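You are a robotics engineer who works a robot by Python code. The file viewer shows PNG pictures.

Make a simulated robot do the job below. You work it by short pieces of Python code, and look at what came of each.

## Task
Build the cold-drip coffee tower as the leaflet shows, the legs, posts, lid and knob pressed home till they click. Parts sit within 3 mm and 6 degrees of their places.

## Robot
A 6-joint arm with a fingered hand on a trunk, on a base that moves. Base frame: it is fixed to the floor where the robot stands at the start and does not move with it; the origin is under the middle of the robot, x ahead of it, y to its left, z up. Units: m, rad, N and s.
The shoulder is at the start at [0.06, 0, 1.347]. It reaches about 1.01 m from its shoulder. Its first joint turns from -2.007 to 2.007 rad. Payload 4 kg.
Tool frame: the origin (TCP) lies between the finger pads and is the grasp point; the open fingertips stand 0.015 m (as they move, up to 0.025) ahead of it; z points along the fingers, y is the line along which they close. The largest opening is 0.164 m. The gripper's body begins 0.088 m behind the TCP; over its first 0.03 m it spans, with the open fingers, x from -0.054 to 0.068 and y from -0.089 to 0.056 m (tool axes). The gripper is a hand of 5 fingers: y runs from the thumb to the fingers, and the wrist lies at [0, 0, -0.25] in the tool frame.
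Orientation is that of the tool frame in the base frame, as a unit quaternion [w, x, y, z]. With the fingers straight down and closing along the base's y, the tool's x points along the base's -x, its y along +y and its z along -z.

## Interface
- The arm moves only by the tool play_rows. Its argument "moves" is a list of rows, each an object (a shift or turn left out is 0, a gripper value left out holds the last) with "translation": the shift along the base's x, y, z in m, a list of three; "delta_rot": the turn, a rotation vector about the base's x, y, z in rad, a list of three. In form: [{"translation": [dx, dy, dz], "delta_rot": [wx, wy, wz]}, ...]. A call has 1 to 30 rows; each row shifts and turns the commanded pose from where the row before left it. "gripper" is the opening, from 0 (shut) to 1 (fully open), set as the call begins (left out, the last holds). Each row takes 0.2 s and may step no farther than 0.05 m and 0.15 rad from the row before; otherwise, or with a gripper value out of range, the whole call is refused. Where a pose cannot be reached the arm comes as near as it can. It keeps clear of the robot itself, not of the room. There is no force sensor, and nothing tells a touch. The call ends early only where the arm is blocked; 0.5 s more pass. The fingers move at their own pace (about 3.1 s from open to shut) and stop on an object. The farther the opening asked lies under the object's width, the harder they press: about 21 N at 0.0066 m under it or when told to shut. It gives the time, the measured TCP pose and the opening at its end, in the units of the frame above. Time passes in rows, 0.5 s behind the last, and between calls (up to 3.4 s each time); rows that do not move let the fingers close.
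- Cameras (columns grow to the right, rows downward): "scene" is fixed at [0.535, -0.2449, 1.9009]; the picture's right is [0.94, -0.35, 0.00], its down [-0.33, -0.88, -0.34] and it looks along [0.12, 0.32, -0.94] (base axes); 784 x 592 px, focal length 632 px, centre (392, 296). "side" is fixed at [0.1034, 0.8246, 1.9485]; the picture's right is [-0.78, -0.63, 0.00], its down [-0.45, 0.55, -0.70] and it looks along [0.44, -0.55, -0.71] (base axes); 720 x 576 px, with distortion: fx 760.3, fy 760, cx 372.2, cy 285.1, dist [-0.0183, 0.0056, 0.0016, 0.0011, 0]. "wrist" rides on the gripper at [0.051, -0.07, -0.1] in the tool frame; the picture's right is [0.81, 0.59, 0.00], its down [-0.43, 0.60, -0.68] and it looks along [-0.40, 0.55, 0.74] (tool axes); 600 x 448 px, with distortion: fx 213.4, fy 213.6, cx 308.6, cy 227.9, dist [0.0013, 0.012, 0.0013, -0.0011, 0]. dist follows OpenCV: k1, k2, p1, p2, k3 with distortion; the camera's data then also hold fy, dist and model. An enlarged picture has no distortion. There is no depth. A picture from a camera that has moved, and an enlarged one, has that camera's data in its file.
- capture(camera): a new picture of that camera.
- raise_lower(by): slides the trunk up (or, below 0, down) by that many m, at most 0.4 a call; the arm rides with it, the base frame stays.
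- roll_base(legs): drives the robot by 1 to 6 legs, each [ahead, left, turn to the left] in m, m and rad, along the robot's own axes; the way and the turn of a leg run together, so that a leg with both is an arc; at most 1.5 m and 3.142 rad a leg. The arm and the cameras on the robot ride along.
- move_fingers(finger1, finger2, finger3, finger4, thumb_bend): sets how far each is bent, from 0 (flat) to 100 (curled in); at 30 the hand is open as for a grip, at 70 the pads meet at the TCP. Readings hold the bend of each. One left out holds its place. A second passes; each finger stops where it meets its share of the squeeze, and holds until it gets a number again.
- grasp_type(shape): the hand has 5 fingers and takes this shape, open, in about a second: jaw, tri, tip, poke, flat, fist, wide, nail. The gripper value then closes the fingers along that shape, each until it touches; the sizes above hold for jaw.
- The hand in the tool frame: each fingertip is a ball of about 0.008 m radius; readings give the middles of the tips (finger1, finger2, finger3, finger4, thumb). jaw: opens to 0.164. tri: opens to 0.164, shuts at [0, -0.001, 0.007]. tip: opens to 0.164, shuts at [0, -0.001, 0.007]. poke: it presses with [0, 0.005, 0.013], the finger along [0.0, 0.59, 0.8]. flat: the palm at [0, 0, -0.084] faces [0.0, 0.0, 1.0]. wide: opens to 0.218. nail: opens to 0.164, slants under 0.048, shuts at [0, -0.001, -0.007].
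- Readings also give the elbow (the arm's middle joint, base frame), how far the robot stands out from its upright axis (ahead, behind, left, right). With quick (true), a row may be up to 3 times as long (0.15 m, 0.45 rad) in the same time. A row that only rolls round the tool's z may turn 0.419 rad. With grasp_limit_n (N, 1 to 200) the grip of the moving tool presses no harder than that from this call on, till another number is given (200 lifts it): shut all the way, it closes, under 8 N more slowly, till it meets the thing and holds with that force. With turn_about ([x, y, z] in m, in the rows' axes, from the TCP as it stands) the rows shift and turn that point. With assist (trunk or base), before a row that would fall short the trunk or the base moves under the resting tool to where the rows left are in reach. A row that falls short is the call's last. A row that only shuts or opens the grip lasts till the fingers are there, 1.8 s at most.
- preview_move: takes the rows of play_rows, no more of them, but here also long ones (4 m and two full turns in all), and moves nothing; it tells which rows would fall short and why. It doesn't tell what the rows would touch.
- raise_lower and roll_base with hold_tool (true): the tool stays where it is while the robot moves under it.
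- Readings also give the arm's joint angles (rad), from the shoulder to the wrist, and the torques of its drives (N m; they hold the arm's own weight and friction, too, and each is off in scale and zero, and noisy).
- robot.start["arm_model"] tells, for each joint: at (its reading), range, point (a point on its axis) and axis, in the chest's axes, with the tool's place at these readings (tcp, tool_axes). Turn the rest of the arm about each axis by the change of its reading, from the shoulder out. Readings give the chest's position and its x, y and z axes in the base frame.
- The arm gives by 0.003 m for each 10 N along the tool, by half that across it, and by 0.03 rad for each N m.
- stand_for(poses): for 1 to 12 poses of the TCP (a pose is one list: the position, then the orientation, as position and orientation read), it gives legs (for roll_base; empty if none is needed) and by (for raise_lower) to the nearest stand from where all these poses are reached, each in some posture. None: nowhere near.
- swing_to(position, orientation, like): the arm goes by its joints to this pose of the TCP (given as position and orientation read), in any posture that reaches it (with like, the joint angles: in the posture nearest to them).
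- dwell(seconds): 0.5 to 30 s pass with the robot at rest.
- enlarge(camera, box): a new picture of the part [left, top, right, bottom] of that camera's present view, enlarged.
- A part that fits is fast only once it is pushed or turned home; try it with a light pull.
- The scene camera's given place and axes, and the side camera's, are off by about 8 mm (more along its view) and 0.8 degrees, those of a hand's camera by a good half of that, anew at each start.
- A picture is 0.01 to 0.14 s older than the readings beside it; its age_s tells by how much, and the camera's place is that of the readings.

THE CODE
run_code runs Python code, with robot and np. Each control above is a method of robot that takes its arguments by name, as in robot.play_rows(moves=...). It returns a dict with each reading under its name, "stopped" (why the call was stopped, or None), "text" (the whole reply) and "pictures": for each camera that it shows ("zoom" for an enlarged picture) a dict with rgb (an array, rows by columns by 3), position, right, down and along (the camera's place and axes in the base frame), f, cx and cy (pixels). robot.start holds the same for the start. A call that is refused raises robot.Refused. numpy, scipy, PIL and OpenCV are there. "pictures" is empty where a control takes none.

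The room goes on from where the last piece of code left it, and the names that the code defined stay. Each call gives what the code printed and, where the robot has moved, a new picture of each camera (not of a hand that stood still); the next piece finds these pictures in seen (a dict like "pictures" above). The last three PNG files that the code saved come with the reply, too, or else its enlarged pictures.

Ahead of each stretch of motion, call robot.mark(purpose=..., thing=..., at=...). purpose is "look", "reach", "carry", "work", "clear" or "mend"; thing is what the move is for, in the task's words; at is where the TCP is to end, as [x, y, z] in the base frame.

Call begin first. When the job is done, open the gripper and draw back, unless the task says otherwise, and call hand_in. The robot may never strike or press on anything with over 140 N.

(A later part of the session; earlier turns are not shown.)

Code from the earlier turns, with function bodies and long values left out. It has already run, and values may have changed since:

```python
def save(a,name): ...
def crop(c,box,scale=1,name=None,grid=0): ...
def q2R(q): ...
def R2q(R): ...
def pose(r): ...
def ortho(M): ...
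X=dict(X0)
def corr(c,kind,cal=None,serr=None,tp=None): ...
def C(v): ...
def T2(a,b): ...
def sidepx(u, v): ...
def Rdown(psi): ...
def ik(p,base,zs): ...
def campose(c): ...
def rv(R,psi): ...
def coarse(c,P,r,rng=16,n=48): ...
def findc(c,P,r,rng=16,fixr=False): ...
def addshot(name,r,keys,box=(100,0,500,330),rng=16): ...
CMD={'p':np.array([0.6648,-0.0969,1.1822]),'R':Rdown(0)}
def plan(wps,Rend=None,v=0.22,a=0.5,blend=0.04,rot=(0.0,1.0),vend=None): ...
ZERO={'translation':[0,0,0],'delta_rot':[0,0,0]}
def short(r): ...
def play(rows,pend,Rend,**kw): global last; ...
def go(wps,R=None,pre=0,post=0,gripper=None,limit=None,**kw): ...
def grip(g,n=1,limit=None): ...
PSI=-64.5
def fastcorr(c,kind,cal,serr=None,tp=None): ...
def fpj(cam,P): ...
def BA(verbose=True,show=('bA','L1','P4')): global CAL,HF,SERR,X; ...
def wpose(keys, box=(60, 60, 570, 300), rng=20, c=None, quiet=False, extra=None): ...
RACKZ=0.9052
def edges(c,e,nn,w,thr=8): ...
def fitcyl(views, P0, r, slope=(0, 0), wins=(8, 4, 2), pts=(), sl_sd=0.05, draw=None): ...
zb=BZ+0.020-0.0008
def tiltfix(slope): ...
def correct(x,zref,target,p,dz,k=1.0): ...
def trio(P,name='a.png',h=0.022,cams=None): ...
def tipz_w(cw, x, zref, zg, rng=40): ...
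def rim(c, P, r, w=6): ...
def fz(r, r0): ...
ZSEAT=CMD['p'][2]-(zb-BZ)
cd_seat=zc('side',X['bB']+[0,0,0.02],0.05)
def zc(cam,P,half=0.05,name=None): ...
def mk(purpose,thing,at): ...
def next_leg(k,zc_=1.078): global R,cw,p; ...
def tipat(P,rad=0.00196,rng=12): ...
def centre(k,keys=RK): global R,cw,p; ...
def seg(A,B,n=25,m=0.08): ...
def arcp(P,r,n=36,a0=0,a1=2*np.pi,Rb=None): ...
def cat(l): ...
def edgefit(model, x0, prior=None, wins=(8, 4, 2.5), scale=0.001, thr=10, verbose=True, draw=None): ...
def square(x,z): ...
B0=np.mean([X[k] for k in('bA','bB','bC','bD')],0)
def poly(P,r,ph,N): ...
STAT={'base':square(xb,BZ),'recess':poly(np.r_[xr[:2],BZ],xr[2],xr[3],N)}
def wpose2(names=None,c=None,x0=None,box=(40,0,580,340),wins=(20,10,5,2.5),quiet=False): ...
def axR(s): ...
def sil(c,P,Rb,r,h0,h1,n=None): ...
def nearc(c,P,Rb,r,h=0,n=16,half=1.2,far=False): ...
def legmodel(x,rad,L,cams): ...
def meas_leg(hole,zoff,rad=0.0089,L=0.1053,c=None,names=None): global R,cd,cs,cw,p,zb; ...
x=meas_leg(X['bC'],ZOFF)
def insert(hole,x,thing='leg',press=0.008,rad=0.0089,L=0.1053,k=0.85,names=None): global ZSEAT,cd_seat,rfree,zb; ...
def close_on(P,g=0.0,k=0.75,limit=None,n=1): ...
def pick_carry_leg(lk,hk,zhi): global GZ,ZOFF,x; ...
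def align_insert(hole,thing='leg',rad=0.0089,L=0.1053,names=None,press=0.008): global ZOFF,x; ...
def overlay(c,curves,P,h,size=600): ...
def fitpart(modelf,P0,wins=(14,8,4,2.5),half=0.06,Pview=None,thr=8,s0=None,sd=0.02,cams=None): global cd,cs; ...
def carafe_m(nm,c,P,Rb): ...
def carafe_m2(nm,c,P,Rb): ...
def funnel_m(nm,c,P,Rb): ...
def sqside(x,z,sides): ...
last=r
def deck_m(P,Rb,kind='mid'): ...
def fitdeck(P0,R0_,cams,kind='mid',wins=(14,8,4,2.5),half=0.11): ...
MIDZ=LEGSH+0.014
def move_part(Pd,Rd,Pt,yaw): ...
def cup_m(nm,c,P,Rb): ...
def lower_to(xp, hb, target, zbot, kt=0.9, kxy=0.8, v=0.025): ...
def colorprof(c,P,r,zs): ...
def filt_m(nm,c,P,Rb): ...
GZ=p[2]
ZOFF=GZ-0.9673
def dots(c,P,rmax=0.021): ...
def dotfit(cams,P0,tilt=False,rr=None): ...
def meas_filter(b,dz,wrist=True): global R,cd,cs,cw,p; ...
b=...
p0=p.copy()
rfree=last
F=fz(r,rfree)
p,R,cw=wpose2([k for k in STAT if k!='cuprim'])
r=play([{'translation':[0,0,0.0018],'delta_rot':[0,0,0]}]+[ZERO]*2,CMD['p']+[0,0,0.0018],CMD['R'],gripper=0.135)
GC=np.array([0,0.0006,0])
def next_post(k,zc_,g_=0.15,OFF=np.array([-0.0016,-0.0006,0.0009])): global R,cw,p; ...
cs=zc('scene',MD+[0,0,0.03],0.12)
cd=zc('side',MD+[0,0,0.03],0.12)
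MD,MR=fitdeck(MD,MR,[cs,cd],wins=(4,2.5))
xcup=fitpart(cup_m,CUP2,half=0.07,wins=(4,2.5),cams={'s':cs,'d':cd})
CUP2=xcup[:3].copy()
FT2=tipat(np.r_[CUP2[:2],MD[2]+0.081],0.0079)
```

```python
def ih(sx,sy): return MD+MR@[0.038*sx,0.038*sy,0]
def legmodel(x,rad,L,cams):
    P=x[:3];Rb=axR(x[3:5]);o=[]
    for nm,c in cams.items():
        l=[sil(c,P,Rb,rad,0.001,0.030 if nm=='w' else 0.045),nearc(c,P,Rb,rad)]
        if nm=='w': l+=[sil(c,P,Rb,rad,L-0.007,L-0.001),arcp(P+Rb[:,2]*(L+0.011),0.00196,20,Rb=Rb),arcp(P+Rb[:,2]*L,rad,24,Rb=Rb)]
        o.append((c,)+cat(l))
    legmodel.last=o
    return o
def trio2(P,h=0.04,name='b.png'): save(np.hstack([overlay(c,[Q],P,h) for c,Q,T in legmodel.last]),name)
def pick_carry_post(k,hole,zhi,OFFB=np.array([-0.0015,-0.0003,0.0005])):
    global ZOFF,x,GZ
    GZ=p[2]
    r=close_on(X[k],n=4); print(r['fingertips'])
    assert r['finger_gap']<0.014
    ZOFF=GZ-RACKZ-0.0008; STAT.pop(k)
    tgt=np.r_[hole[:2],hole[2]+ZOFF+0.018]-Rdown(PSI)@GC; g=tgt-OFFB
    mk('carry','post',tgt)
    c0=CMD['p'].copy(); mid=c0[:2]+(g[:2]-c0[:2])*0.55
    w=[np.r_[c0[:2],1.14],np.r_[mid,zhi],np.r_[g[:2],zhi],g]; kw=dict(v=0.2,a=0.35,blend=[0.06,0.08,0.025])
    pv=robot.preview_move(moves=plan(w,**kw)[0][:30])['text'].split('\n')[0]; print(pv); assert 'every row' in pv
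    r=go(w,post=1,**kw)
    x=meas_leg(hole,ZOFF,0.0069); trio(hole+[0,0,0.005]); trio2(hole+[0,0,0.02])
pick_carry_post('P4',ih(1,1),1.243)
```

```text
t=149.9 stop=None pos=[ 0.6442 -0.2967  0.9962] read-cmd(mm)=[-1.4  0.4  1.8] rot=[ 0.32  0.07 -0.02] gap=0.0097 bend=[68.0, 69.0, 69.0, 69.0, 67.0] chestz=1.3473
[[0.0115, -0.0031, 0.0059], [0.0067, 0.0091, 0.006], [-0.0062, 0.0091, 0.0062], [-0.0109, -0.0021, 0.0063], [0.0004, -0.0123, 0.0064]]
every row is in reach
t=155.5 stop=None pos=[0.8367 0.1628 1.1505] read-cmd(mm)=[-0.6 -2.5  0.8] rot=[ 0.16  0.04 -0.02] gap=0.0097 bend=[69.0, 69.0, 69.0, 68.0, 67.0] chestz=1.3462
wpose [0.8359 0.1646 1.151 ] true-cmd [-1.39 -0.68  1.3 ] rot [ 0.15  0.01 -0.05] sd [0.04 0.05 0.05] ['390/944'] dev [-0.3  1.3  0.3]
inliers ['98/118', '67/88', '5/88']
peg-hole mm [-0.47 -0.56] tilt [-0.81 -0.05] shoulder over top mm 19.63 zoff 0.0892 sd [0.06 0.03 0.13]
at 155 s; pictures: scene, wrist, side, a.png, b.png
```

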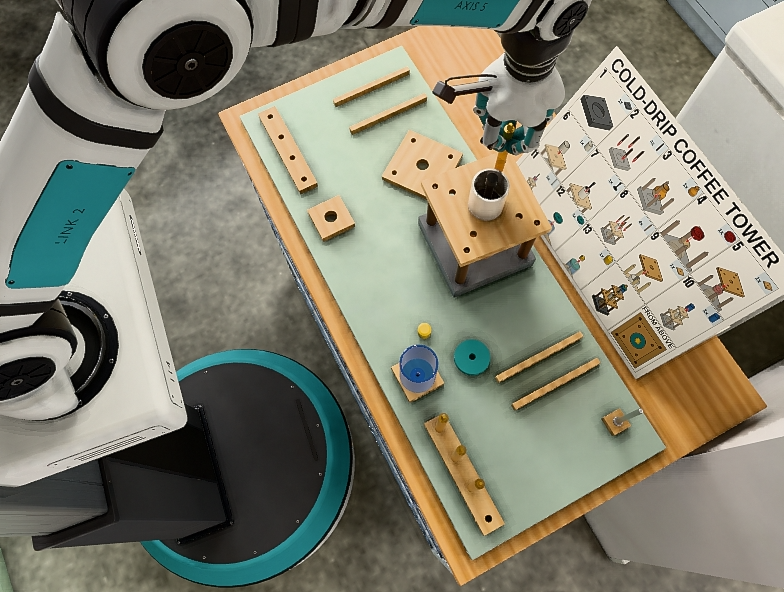

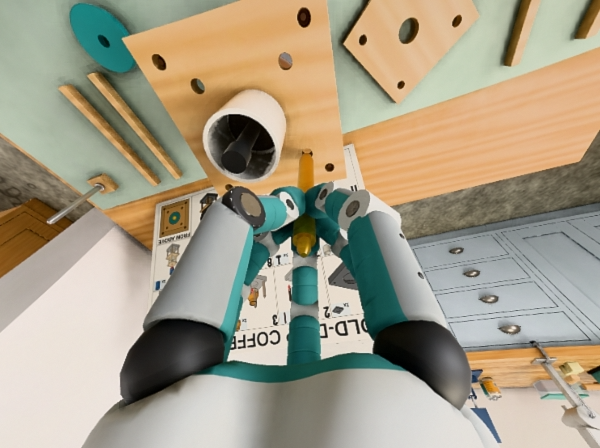

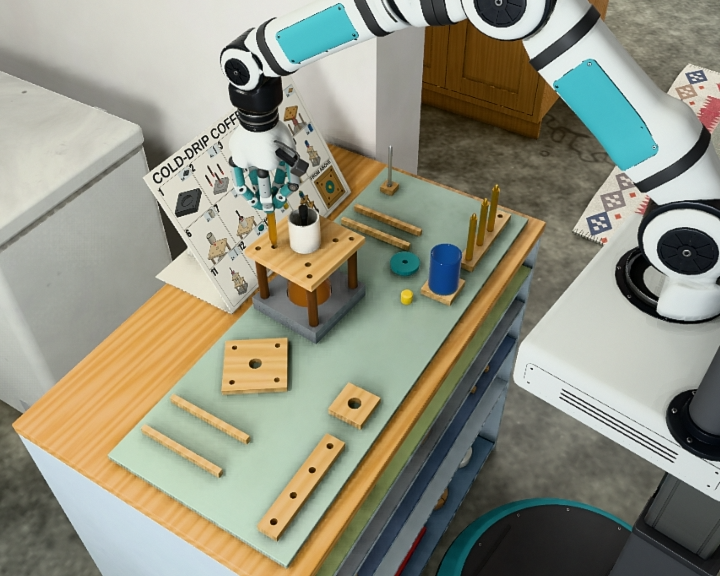

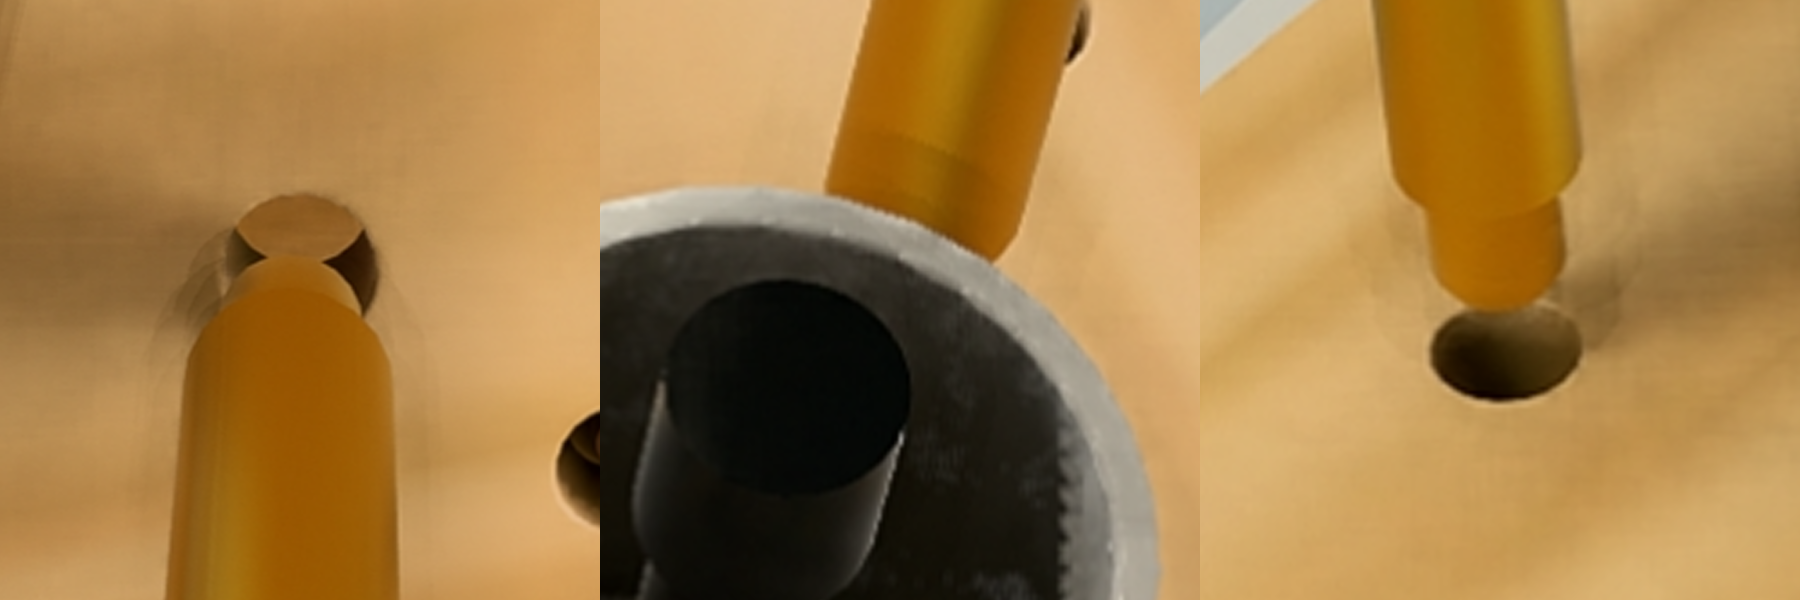

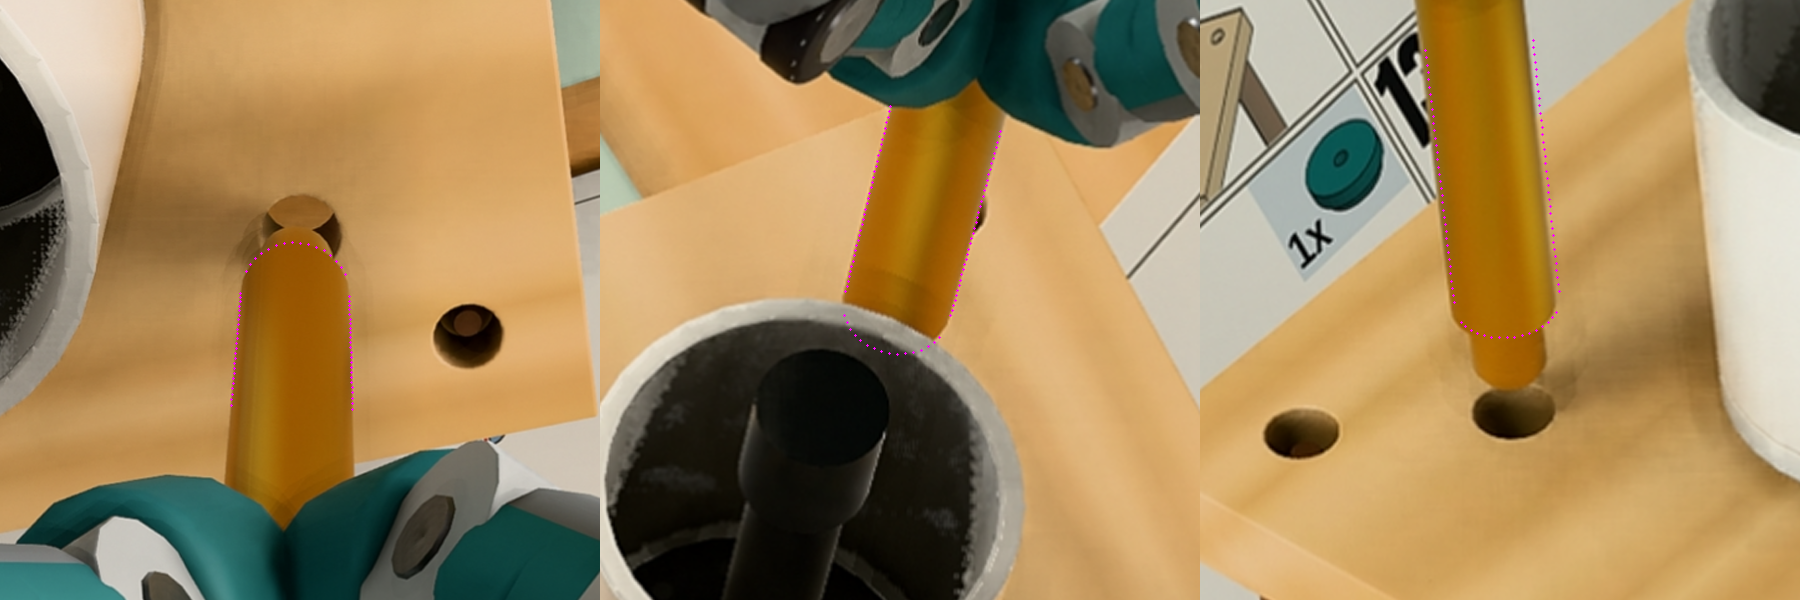

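```python
cams={'w':cw,'s':cs,'d':cd}; hole=ih(1,1)
P=np.r_[x[:2]+x[2:4]*0.011,zb]
for w_ in((8,4,2.5),):
    xx=edgefit(lambda x:legmodel(x,x[6],x[5],cams),np.r_[P,x[2:4],0.1053,0.0069],prior=lambda x:np.r_[(x[5]-0.1053)/0.003,(x[6]-0.0069)/0.0002],wins=w_,scale=[1e-3]*3+[1e-2]*2+[1e-3]*2)
    print((xx[:3]-hole)*1000,np.degrees(xx[3:5]),xx[5:],edgefit.sd*1000)
xx2=edgefit(lambda x:legmodel(x,0.0069,0.1053,{'s':cs,'d':cd}),np.r_[P,x[2:4]],wins=(8,4,2.5),scale=[1e-3]*3+[1e-2]*2);print((xx2[:3]-hole)*1000,np.degrees(xx2[3:5]))
legmodel(xx,xx[6],xx[5],cams); trio2(hole+[0,0,0.02]); trio2(hole+[0,0,0.12],0.03,'a.png')
print('axis at tips - tcp',R.T@(xx[:3]+axR(xx[3:5])[:,2]*(p[2]-0.007-xx[2])-p)*1000)
```

```text
inliers ['96/118', '68/88', '5/88']
[-0.7654 -0.5546 20.1578] [-0.5448 -0.0985] [0.1044 0.0069] [0.0652 0.0282 0.2228 2.2238 0.6192 0.3451 0.0178]
inliers ['68/88', '73/88']
[-0.4095 -0.0116 19.4268] [-0.5128 -0.1234]
axis at tips - tcp [ 0.4076 -1.0361  7.0039]
at 155 s; pictures: b.png, a.png
```

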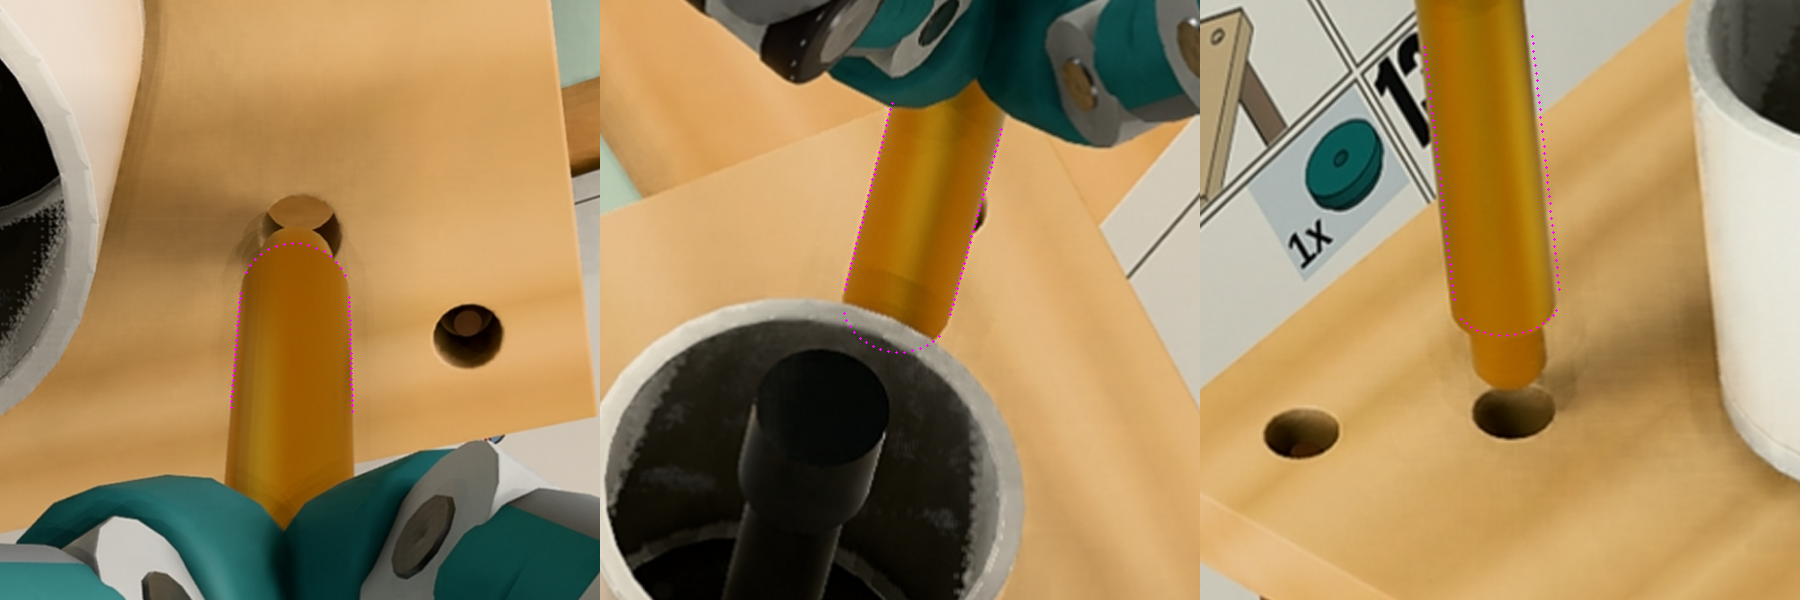

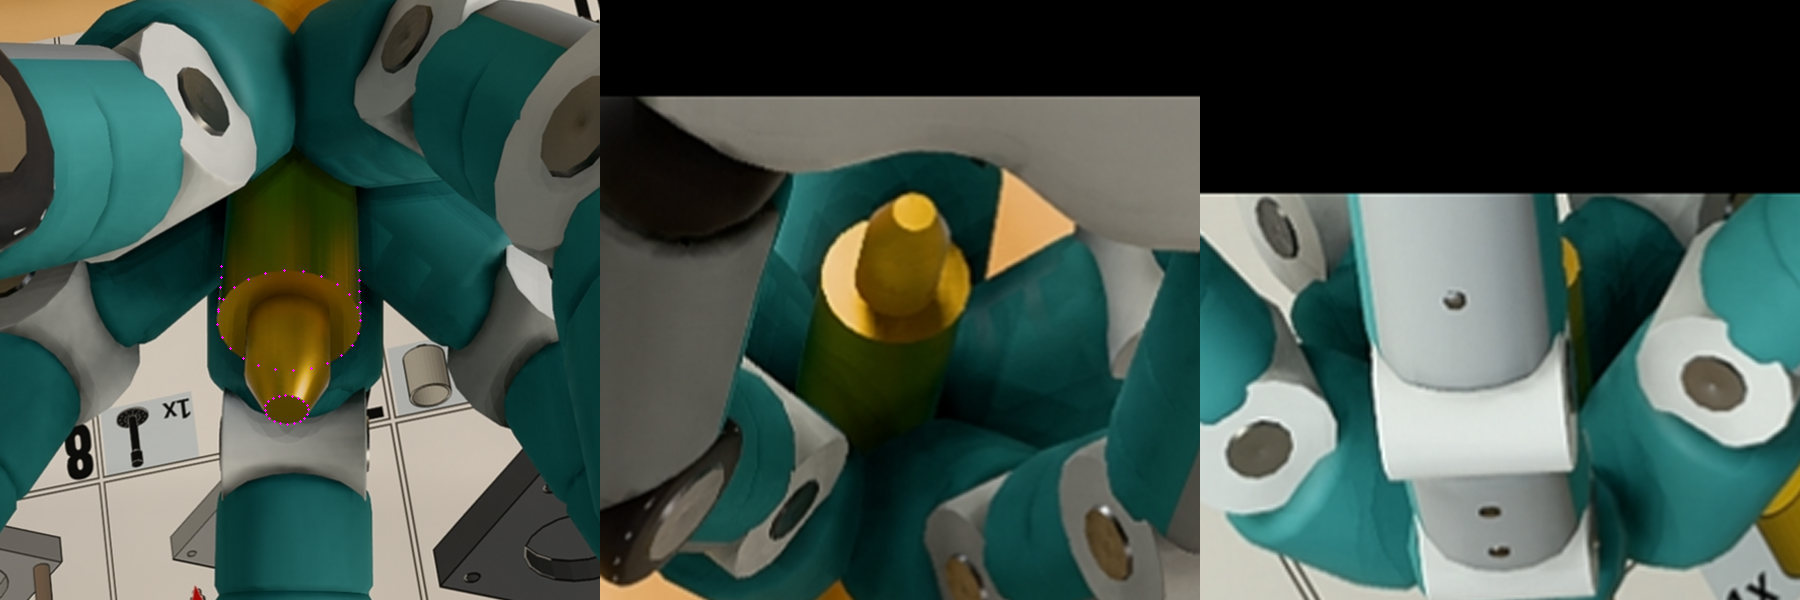

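```python
GC=np.array([0.0002,-0.0003,0])
def meas_leg(hole,zoff,rad=0.0089,L=0.1053,c=None,names=None):
    global p,R,cw,cs,cd,zb
    P=CMD['p']+CMD['R']@[0,0,zoff]
    cs=zc('scene',P+[0,0,0.03]); cd=zc('side',P+[0,0,0.03])
    p,R,cw=wpose2(names,c=c)
    P=p+R@(GC+[0,0,zoff]); cams={'w':cw,'s':cs,'d':cd}
    s0=R[:2,2]/R[2,2]
    pri=lambda x:np.r_[(x[:3]+axR(x[3:5])[:,2]*(zoff-0.007)-(p+R@(GC+[0,0,0.007])))/0.001,(x[3:5]-s0)/0.02]
    x=edgefit(lambda x:legmodel(x,rad,L,cams),np.r_[P,s0],prior=pri,wins=(14,8,4,2.5),scale=[1e-3]*3+[1e-2]*2)
    zb=x[2]; peg=x[:2]-x[3:5]*0.011
    print('peg-hole mm',np.round((peg-hole[:2])*1000,2),'tilt',np.round(np.degrees(x[3:5]),2),'shoulder over top mm',round((zb-hole[2])*1000,2),'zoff',round(p[2]-zb,4),'sd',np.round(edgefit.sd[:3]*1000,2))
    return np.r_[peg,x[3:5]]
x=meas_leg(hole,0.0892,0.0069); trio2(hole+[0,0,0.02])
```

```text
wpose [0.8359 0.1646 1.151 ] true-cmd [-1.39 -0.68  1.3 ] rot [ 0.15  0.01 -0.05] sd [0.04 0.05 0.05] ['393/944'] dev [-0.3  1.3  0.3]
inliers ['97/118', '66/88', '6/88']
peg-hole mm [-0.47 -0.56] tilt [-0.78 -0.06] shoulder over top mm 19.58 zoff 0.0893 sd [0.07 0.03 0.14]
at 155 s; pictures: b.png
```

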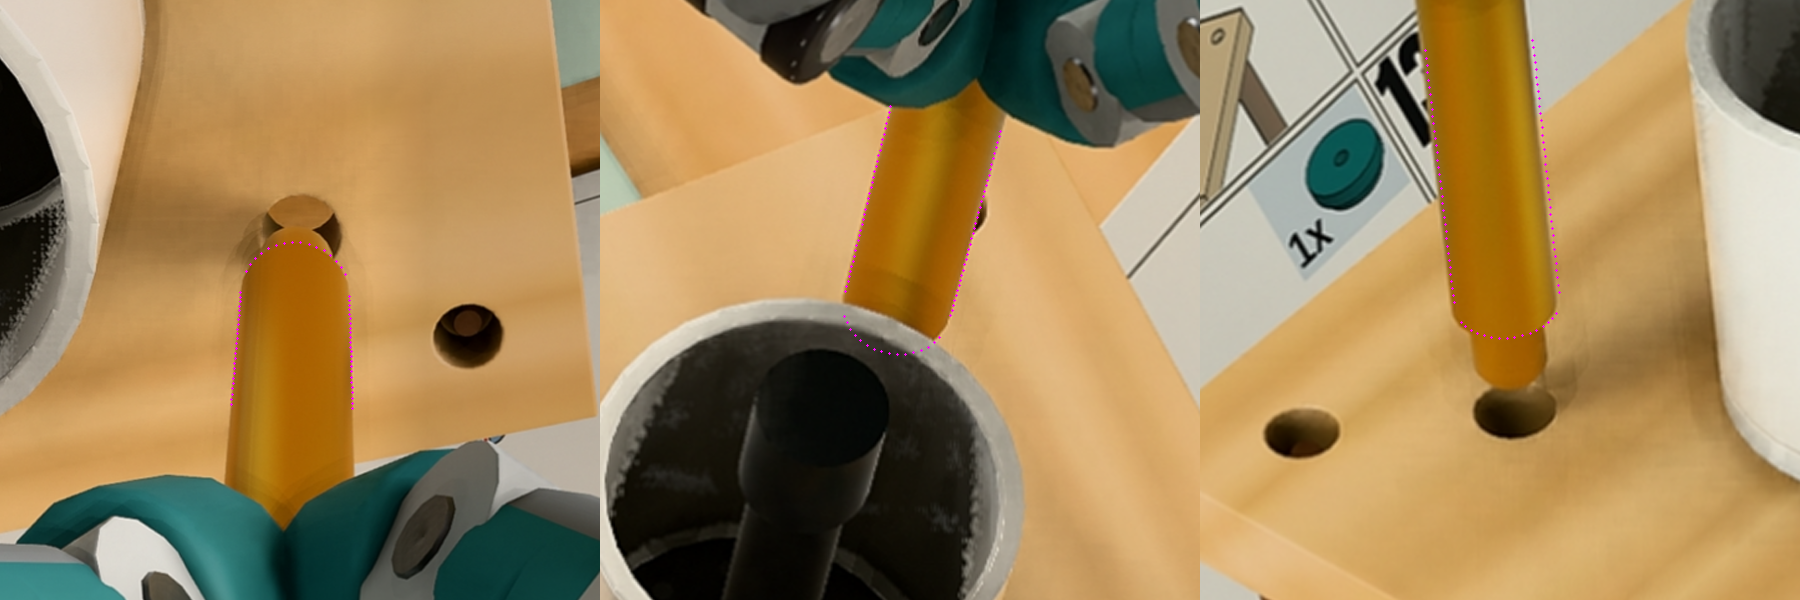

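```python
OFFS=np.array([-0.0014,-0.0003])
def insert(hole,x,thing='post',press=0.008,rad=0.0069,L=0.1053,k=0.75,names=None):
    global rfree,ZSEAT,cd_seat,zb,MD,MR
    mk('work',thing,np.r_[hole[:2],hole[2]+ZOFF])
    rfree=last; ZSEAT=CMD['p'][2]-(zb-hole[2]); d=(hole[:2]-x[:2])*k; c0=CMD['p'].copy()
    r=go([c0+np.r_[d,-0.0008],c0+np.r_[d,-0.008]],v=0.015,blend=0.0005); F=fz(r,rfree); print('entry N',F)
    if F[0]>4.5: print('does not enter'); return False
    r=go([np.r_[CMD['p'][:2],ZSEAT-press]],v=0.025,post=1); print('press N',fz(r,rfree))
    cs_=zc('scene',MD+[0,0,0.03],0.12); cd_=zc('side',MD+[0,0,0.03],0.12)
    MD,MR=fitdeck(MD,MR,[cs_,cd_],wins=(4,2.5)); STAT['middeck']=deck_m(MD,MR)
    r=go([np.r_[CMD['p'][:2],ZSEAT+0.0014]],v=0.025); F=fz(r,rfree); print('pull N',F)
    check_pull(hole,rad,L); return True
def check_pull(hole,rad=0.0069,L=0.1053):
    cs_=zc('scene',MD+[0,0,0.03],0.12); cd_=zc('side',MD+[0,0,0.03],0.12)
    P2,R2=fitdeck(MD,MR,[cs_,cd_],wins=(6,4,2.5)); h2=P2+R2@(MR.T@(hole-MD)); print('deck rose at the hole by mm',round((h2[2]-hole[2])*1000,2))
    keep=STAT['middeck']; STAT['middeck']=deck_m(P2,R2)
    meas_leg(h2,ZOFF,rad,L); STAT['middeck']=keep
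    trio(h2+[0,0,0.003])
def align_insert(hole,thing='post',rad=0.0069,L=0.1053,names=None,press=0.008):
    global x,ZOFF
    ZOFF=p[2]-zb
    tgt=hole[:2]-0.5*(OFFS-(p-CMD['p'])[:2])
    g,Rn=correct(x,zb-0.011,tgt,p,0.0135-(zb-hole[2]),0.7 if np.linalg.norm(x[2:4])>0.01 else 0.0)
    r=go([g],Rn,v=0.03,post=1)
    x=meas_leg(hole,ZOFF,rad,L,names=names); trio(hole+[0,0,0.005])
    ZOFF=p[2]-zb
    if np.linalg.norm(x[:2]-hole[:2])<0.0017 and np.linalg.norm(x[2:4])<0.02: return insert(hole,x,thing,press,rad,L,names=names)
    print('not lined up')
x[1]+=0.00025
align_insert(hole)
```

```text
t=156.4 stop=None pos=[0.8363 0.1635 1.1451] read-cmd(mm)=[-2.4 -2.   1.4] rot=[ 0.31  0.1  -0.18] gap=0.0097 bend=[69.0, 69.0, 69.0, 68.0, 67.0] chestz=1.3462
wpose [0.8363 0.1652 1.1452] true-cmd [-2.41 -0.29  1.58] rot [ 0.31  0.02 -0.06] sd [0.04 0.04 0.05] ['395/944'] dev [ 0.5  0.9 -0.8]
inliers ['88/118', '64/88', '55/88']
peg-hole mm [-0.42  0.15] tilt [-0.13 -0.23] shoulder over top mm 13.05 zoff 0.09 sd [0.07 0.04 0.16]
t=157.5 stop=None pos=[0.8376 0.1635 1.1368] read-cmd(mm)=[-1.4 -1.9  1.1] rot=[ 0.31  0.1  -0.18] gap=0.0097 bend=[69.0, 69.0, 69.0, 68.0, 67.0] chestz=1.3462
entry N [ 2.2 -0.6]
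t=158.4 stop=None pos=[0.8372 0.1652 1.1319] read-cmd(mm)=[-1.8 -0.2  9.3] rot=[ 0.29 -0.16 -0.02] gap=0.0098 bend=[69.0, 69.0, 69.0, 68.0, 67.0] chestz=1.3465
press N [17.9 13.7]
inliers ['172/240', '139/240']
deck [0.8    0.1258 1.0422] yaw 2.29 normal tilt [0.07 0.02] sd [0.03 0.03 0.06]
t=159.2 stop=None pos=[0.8372 0.1651 1.1323] read-cmd(mm)=[-1.8 -0.3  0.3] rot=[ 0.12  0.22 -0.18] gap=0.0098 bend=[69.0, 69.0, 69.0, 68.0, 67.0] chestz=1.3457
pull N [-0.7 -1.7]
inliers ['175/240', '141/240']
deck [0.8001 0.126  1.0422] yaw 2.19 normal tilt [ 0.05 -0.  ] sd [0.03 0.03 0.06]
deck rose at the hole by mm 0.08
wpose [0.8372 0.1657 1.1322] true-cmd [-1.78  0.29  0.23] rot [ 0.24  0.05 -0.04] sd [0.05 0.05 0.05] ['326/944'] dev [ 0.1  0.3 -0.5]
inliers ['92/118', '48/88', '82/88']
peg-hole mm [ 0.19 -0.17] tilt [-0.08  0.04] shoulder over top mm 0.03 zoff 0.09 sd [0.04 0.03 0.09]
at 159 s; pictures: scene, wrist, side, a.png
```

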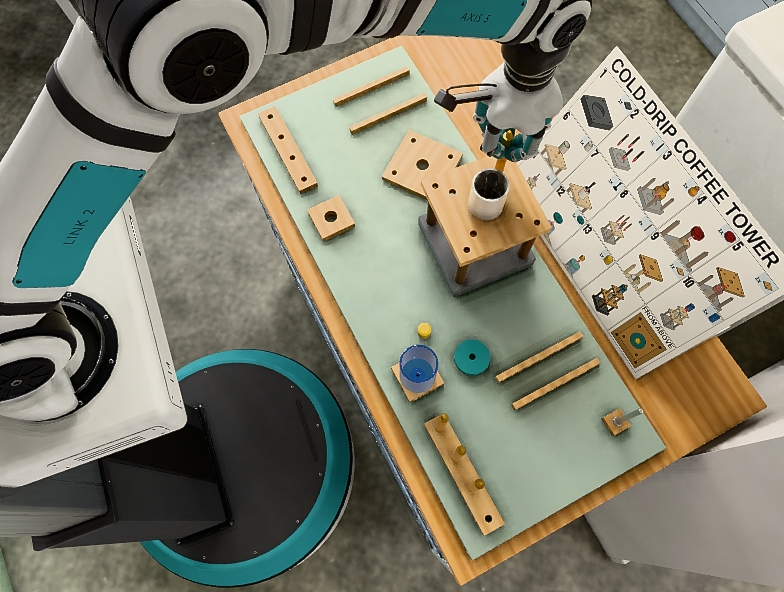

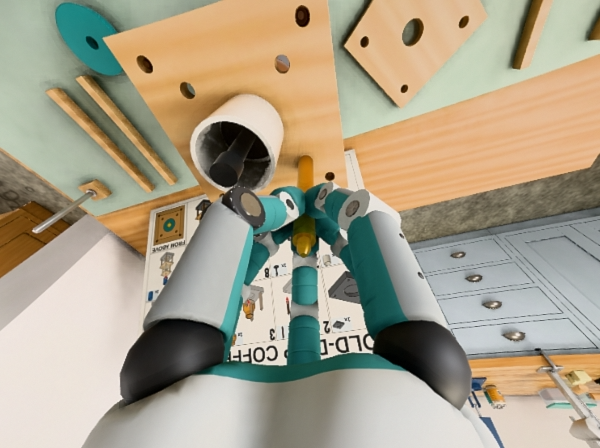

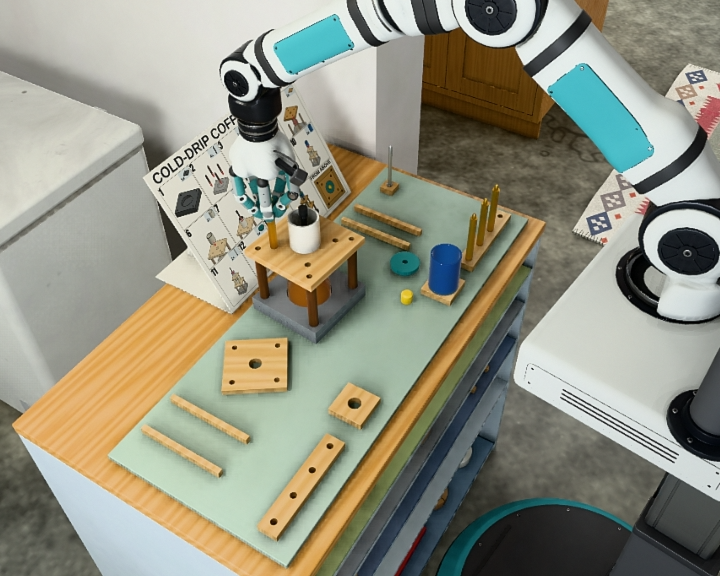

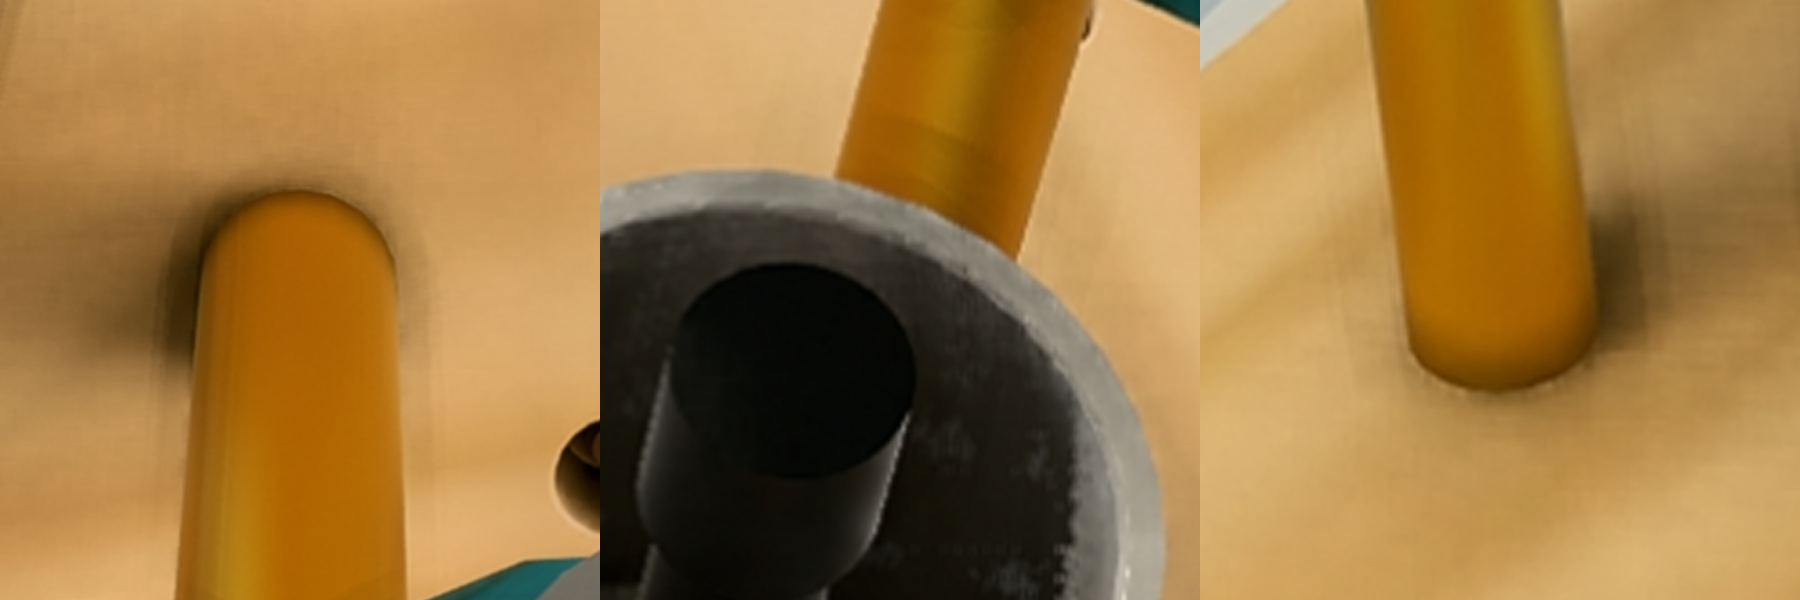

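```python
r=go([CMD['p']+[0,0,0.001]],v=0.02); print('pull N',fz(r,rfree)); check_pull(hole)
```

```text
t=159.7 stop=None pos=[0.8374 0.1656 1.1328] read-cmd(mm)=[-1.6  0.2 -0.2] rot=[ 0.12  0.22 -0.18] gap=0.0098 bend=[69.0, 69.0, 69.0, 68.0, 67.0] chestz=1.3458
pull N [-3.3 -6.3]
inliers ['171/240', '134/240']
deck [0.8004 0.1265 1.0423] yaw 2.45 normal tilt [-0.04 -0.09] sd [0.04 0.04 0.07]
deck rose at the hole by mm 0.29
wpose [0.8366 0.1659 1.1331] true-cmd [-2.39  0.5   0.06] rot [ 0.3  -0.16 -0.04] sd [0.05 0.03 0.05] ['292/944'] dev [-0.5 -0.  -0.1]
inliers ['80/118', '50/88', '84/88']
peg-hole mm [ 0.09 -0.15] tilt [-0.06 -0.27] shoulder over top mm -0.05 zoff 0.0907 sd [0.05 0.04 0.11]
at 160 s; pictures: scene, wrist, side, a.png
```

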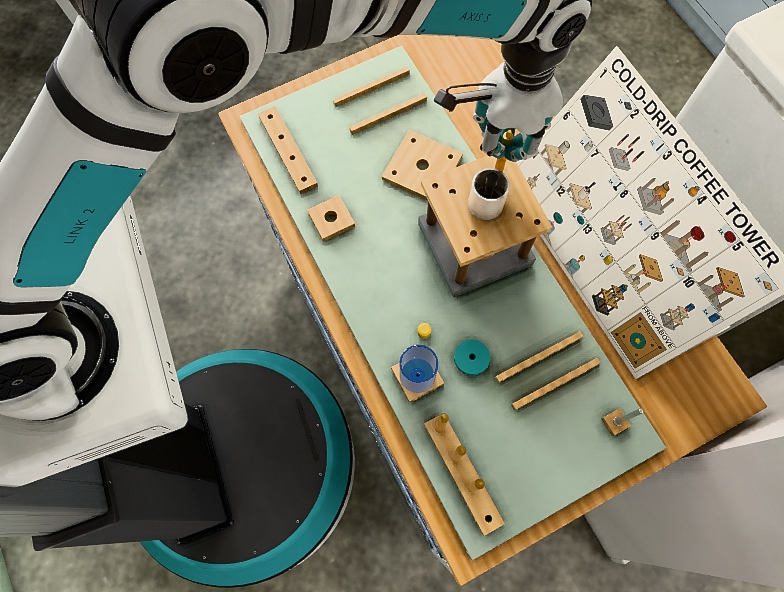

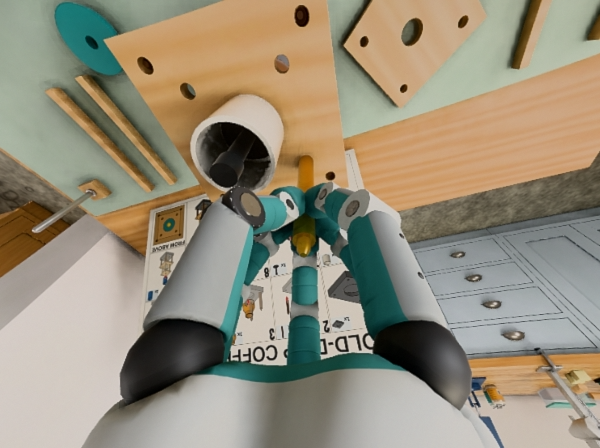

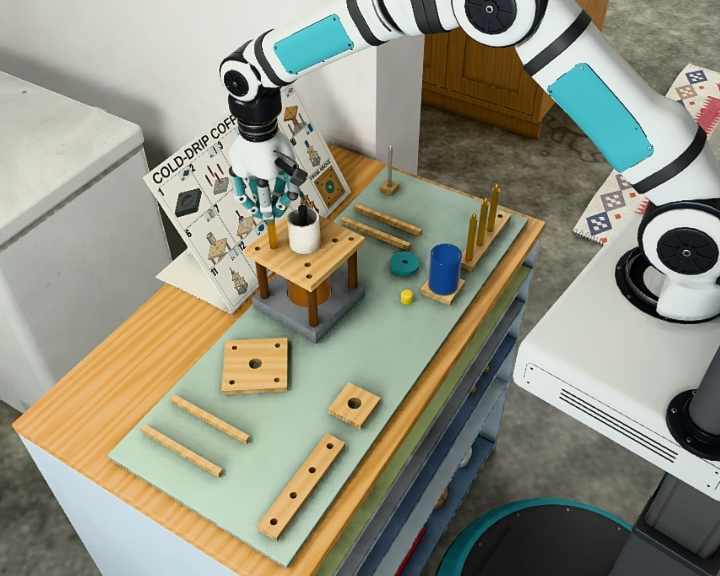

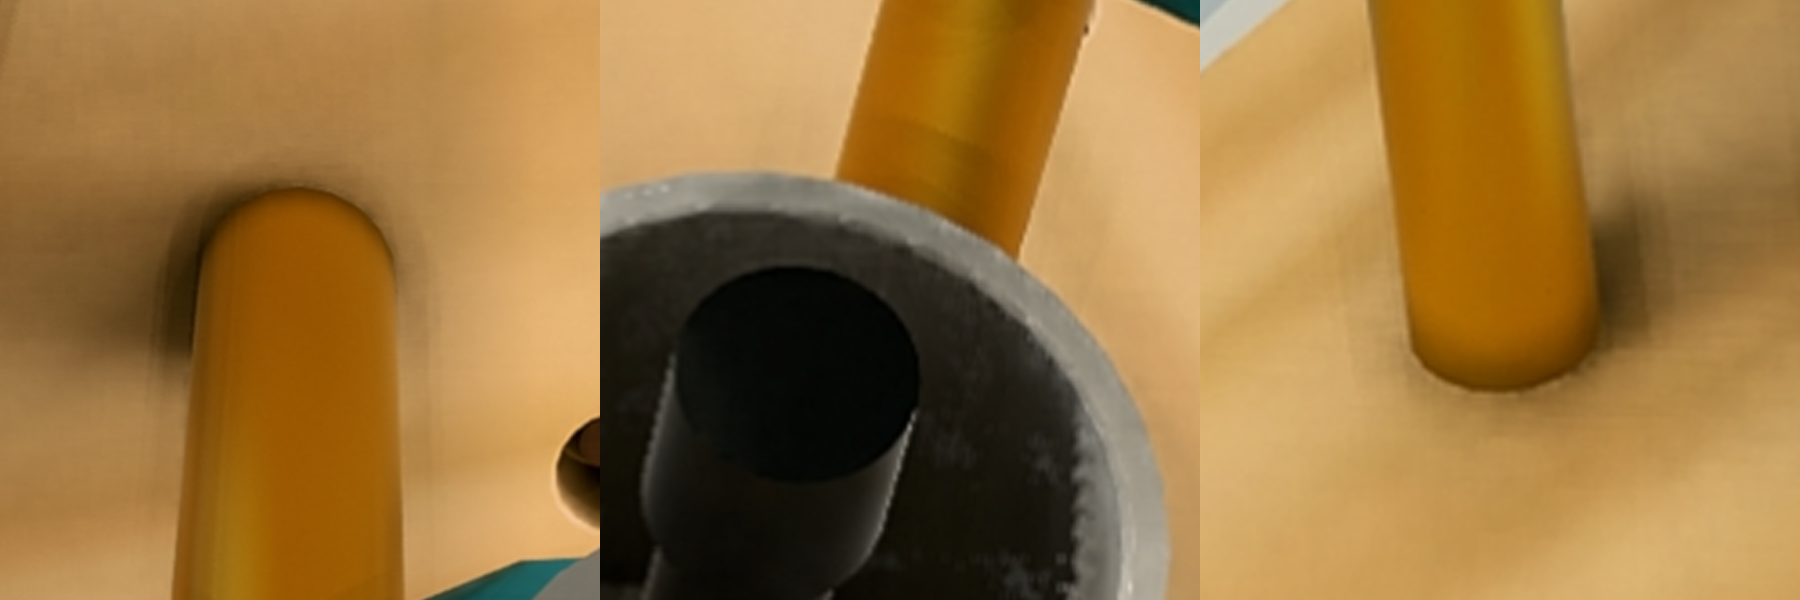

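```python
def release_post(hole,name,d=(0,0),dz=-0.0013):
    mk('clear','post',CMD['p']+[0,0,0.06])
    c0=CMD['p'].copy(); dd=np.r_[d,dz]
    r=play([{'translation':[float(d[0]),float(d[1]),0.0],'delta_rot':[0,0,0]},{'translation':[0,0,float(dz)],'delta_rot':[0,0,0]}],c0+dd,CMD['R'])
    r=grip(0.15)
def survey():
    global MD,MR,CUP2,FT2,cs,cd
    cs=zc('scene',MD+[0,0,0.04],0.13); cd=zc('side',MD+[0,0,0.04],0.13)
    MD,MR=fitdeck(MD,MR,[cs,cd],wins=(6,4,2.5)); STAT['middeck']=deck_m(MD,MR); print('deck - axis',np.round((MD-np.r_[B0[:2],MIDZ])*1000,2))
    xcup=fitpart(cup_m,CUP2,half=0.07,wins=(6,4,2.5),cams={'s':cs,'d':cd}); print('cup - axis',np.round((xcup[:3]-np.r_[B0[:2],MIDZ+0.06])*1000,2))
    CUP2=xcup[:3].copy(); STAT['cuprim']=cat([arcp(CUP2,0.027,48),arcp(CUP2,0.024,48)])
    f=tipat(FT2,0.0079)
    if f is not None: FT2=f; STAT['filt']=arcp(FT2,0.0079,24)
    for s in PLACED:
        P=ih(*s)+[0,0,0.1163]; print('post',s,end=' '); tipat(P)
        STAT['post%d%d'%s]=cat([arcp(P,0.00196,12),arcp(P-[0,0,0.011],0.0069,20)])
PLACED=[(1,1)]
release_post(hole,'B',(-0.0006,-0.0005))
next_post('P3',1.19)
survey(); crop(cw,[900,500,2800,2100],0.45,'a.png');
```

```text
t=160.3 stop=None pos=[0.8368 0.1648 1.1326] read-cmd(mm)=[-1.6 -0.1  0.9] rot=[ 0.31  0.1  -0.08] gap=0.0098 bend=[69.0, 69.0, 69.0, 68.0, 67.0] chestz=1.3473
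t=161.7 stop=None pos=[0.8377 0.1639 1.1322] read-cmd(mm)=[-0.7 -1.   0.5] rot=[ 0.28  0.26 -0.08] gap=0.032 bend=[62.0, 62.0, 62.0, 62.0, 62.0] chestz=1.3473
t=166.9 stop=None pos=[ 0.6385 -0.2474  0.9965] read-cmd(mm)=[-0.9 -0.4  2.1] rot=[0.16 0.04 0.08] gap=0.0322 bend=[62.0, 62.0, 62.0, 62.0, 62.0] chestz=1.3465
wpose [ 0.6384 -0.2465  0.9959] true-cmd [-1.    0.42  1.55] rot [ 0.14 -0.04  0.13] sd [0.07 0.04 0.06] ['69/944'] dev [ 0.6  0.4 -0.7]
post - grip centre mm [-0.5992 -1.0155]
tip check px (array([0.2, 0.2]), np.float64(1.98))
inliers ['176/240', '135/240']
deck [0.8002 0.1259 1.0422] yaw 2.42 normal tilt [ 0.03 -0.02] sd [0.03 0.03 0.06]
deck - axis [ 0.65  0.15 -0.19]
inliers ['177/190', '147/190']
part [0.7998 0.1251 1.1025] tilt [-0.02 -0.04] sd [0.05 0.04 0.07] [0.1  0.09]
cup - axis [ 0.31 -0.61  0.05]
found [0.7993 0.1247 1.1235] diff mm [0.31 0.11 0.  ] miss 0.01
post (1, 1) found [0.8365 0.1653 1.1585] diff mm [-0.06 -0.14 -0.  ] miss 0.0
at 167 s; pictures: scene, wrist, side, a.png
```

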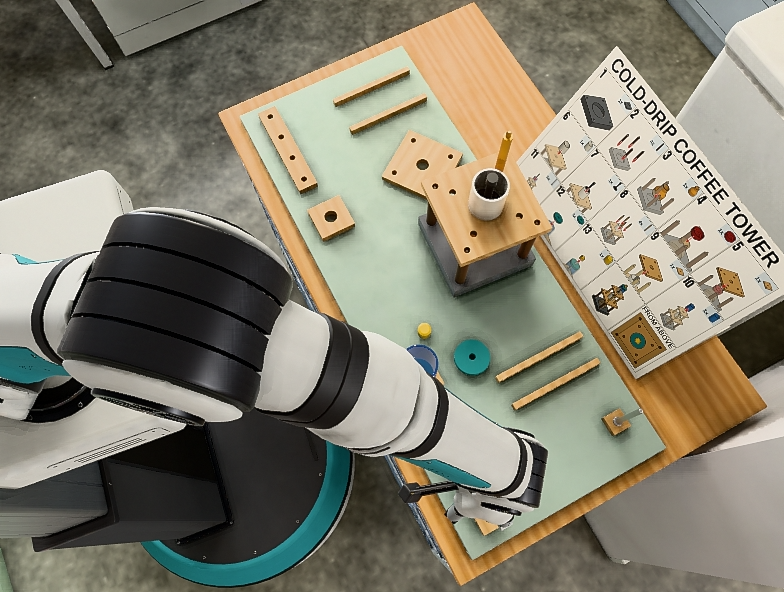

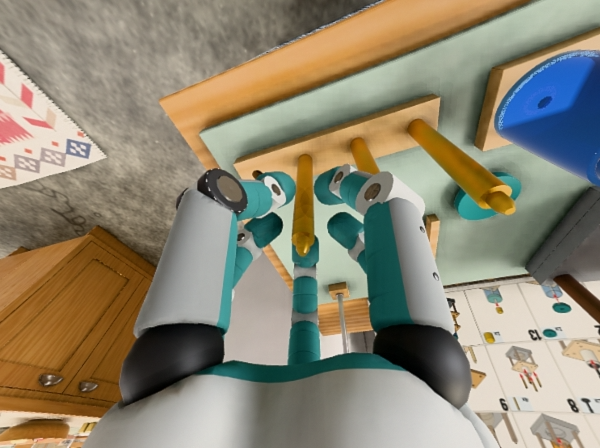

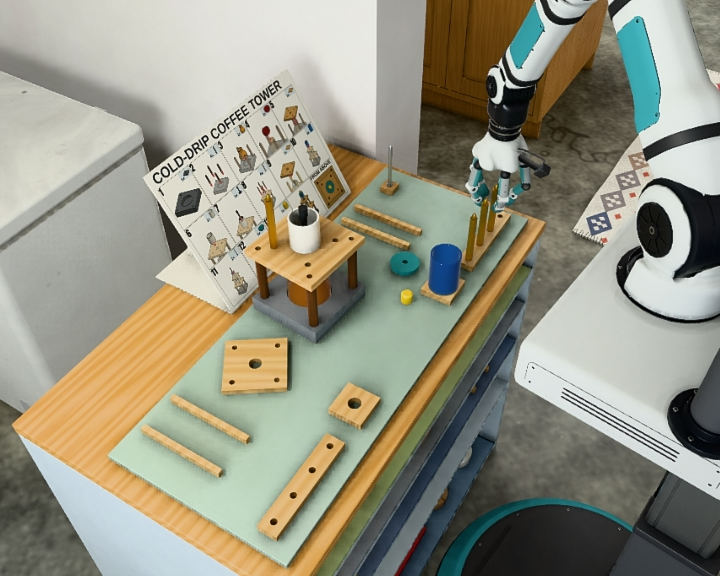

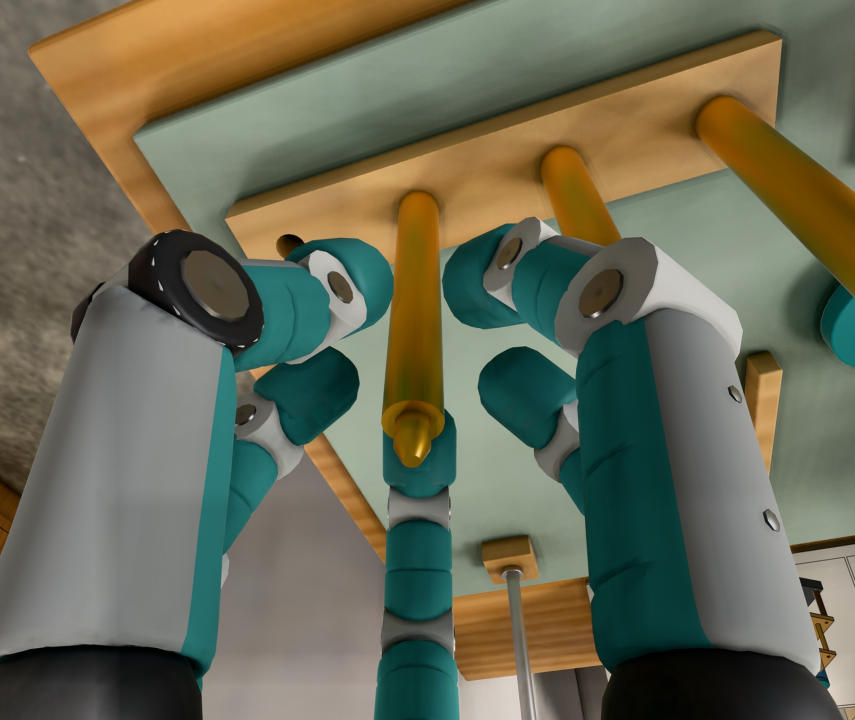

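```python
hole=ih(-1,1); pick_carry_post('P3',hole,1.19,np.array([-0.0017,-0.0002,0.001]))
```

```text
t=169.2 stop=None pos=[ 0.6388 -0.2481  0.9956] read-cmd(mm)=[-0.1 -0.4  1.2] rot=[ 0.22  0.13 -0.02] gap=0.0081 bend=[69.0, 68.0, 68.0, 69.0, 68.0] chestz=1.3465
[[0.0109, -0.0025, 0.0062], [0.0078, 0.0099, 0.0067], [-0.0067, 0.0113, 0.0054], [-0.0111, -0.0038, 0.0062], [0.0, -0.0102, 0.0058]]
every row is in reach
t=174.2 stop=None pos=[0.7616 0.1615 1.1484] read-cmd(mm)=[-1.1 -0.9 -0.8] rot=[ 0.16  0.04 -0.02] gap=0.0082 bend=[69.0, 68.0, 68.0, 69.0, 68.0] chestz=1.3469
wpose [0.7608 0.1624 1.1476] true-cmd [-1.86  0.07 -1.61] rot [ 0.09 -0.    0.11] sd [0.06 0.05 0.04] ['441/944'] dev [-0.4  1.1 -0.4]
inliers ['95/118', '75/88', '79/88']
peg-hole mm [ 0.89 -1.23] tilt [0.41 0.99] shoulder over top mm 15.79 zoff 0.0895 sd [0.04 0.03 0.1 ]
at 174 s; pictures: scene, wrist, side, a.png, b.png
```

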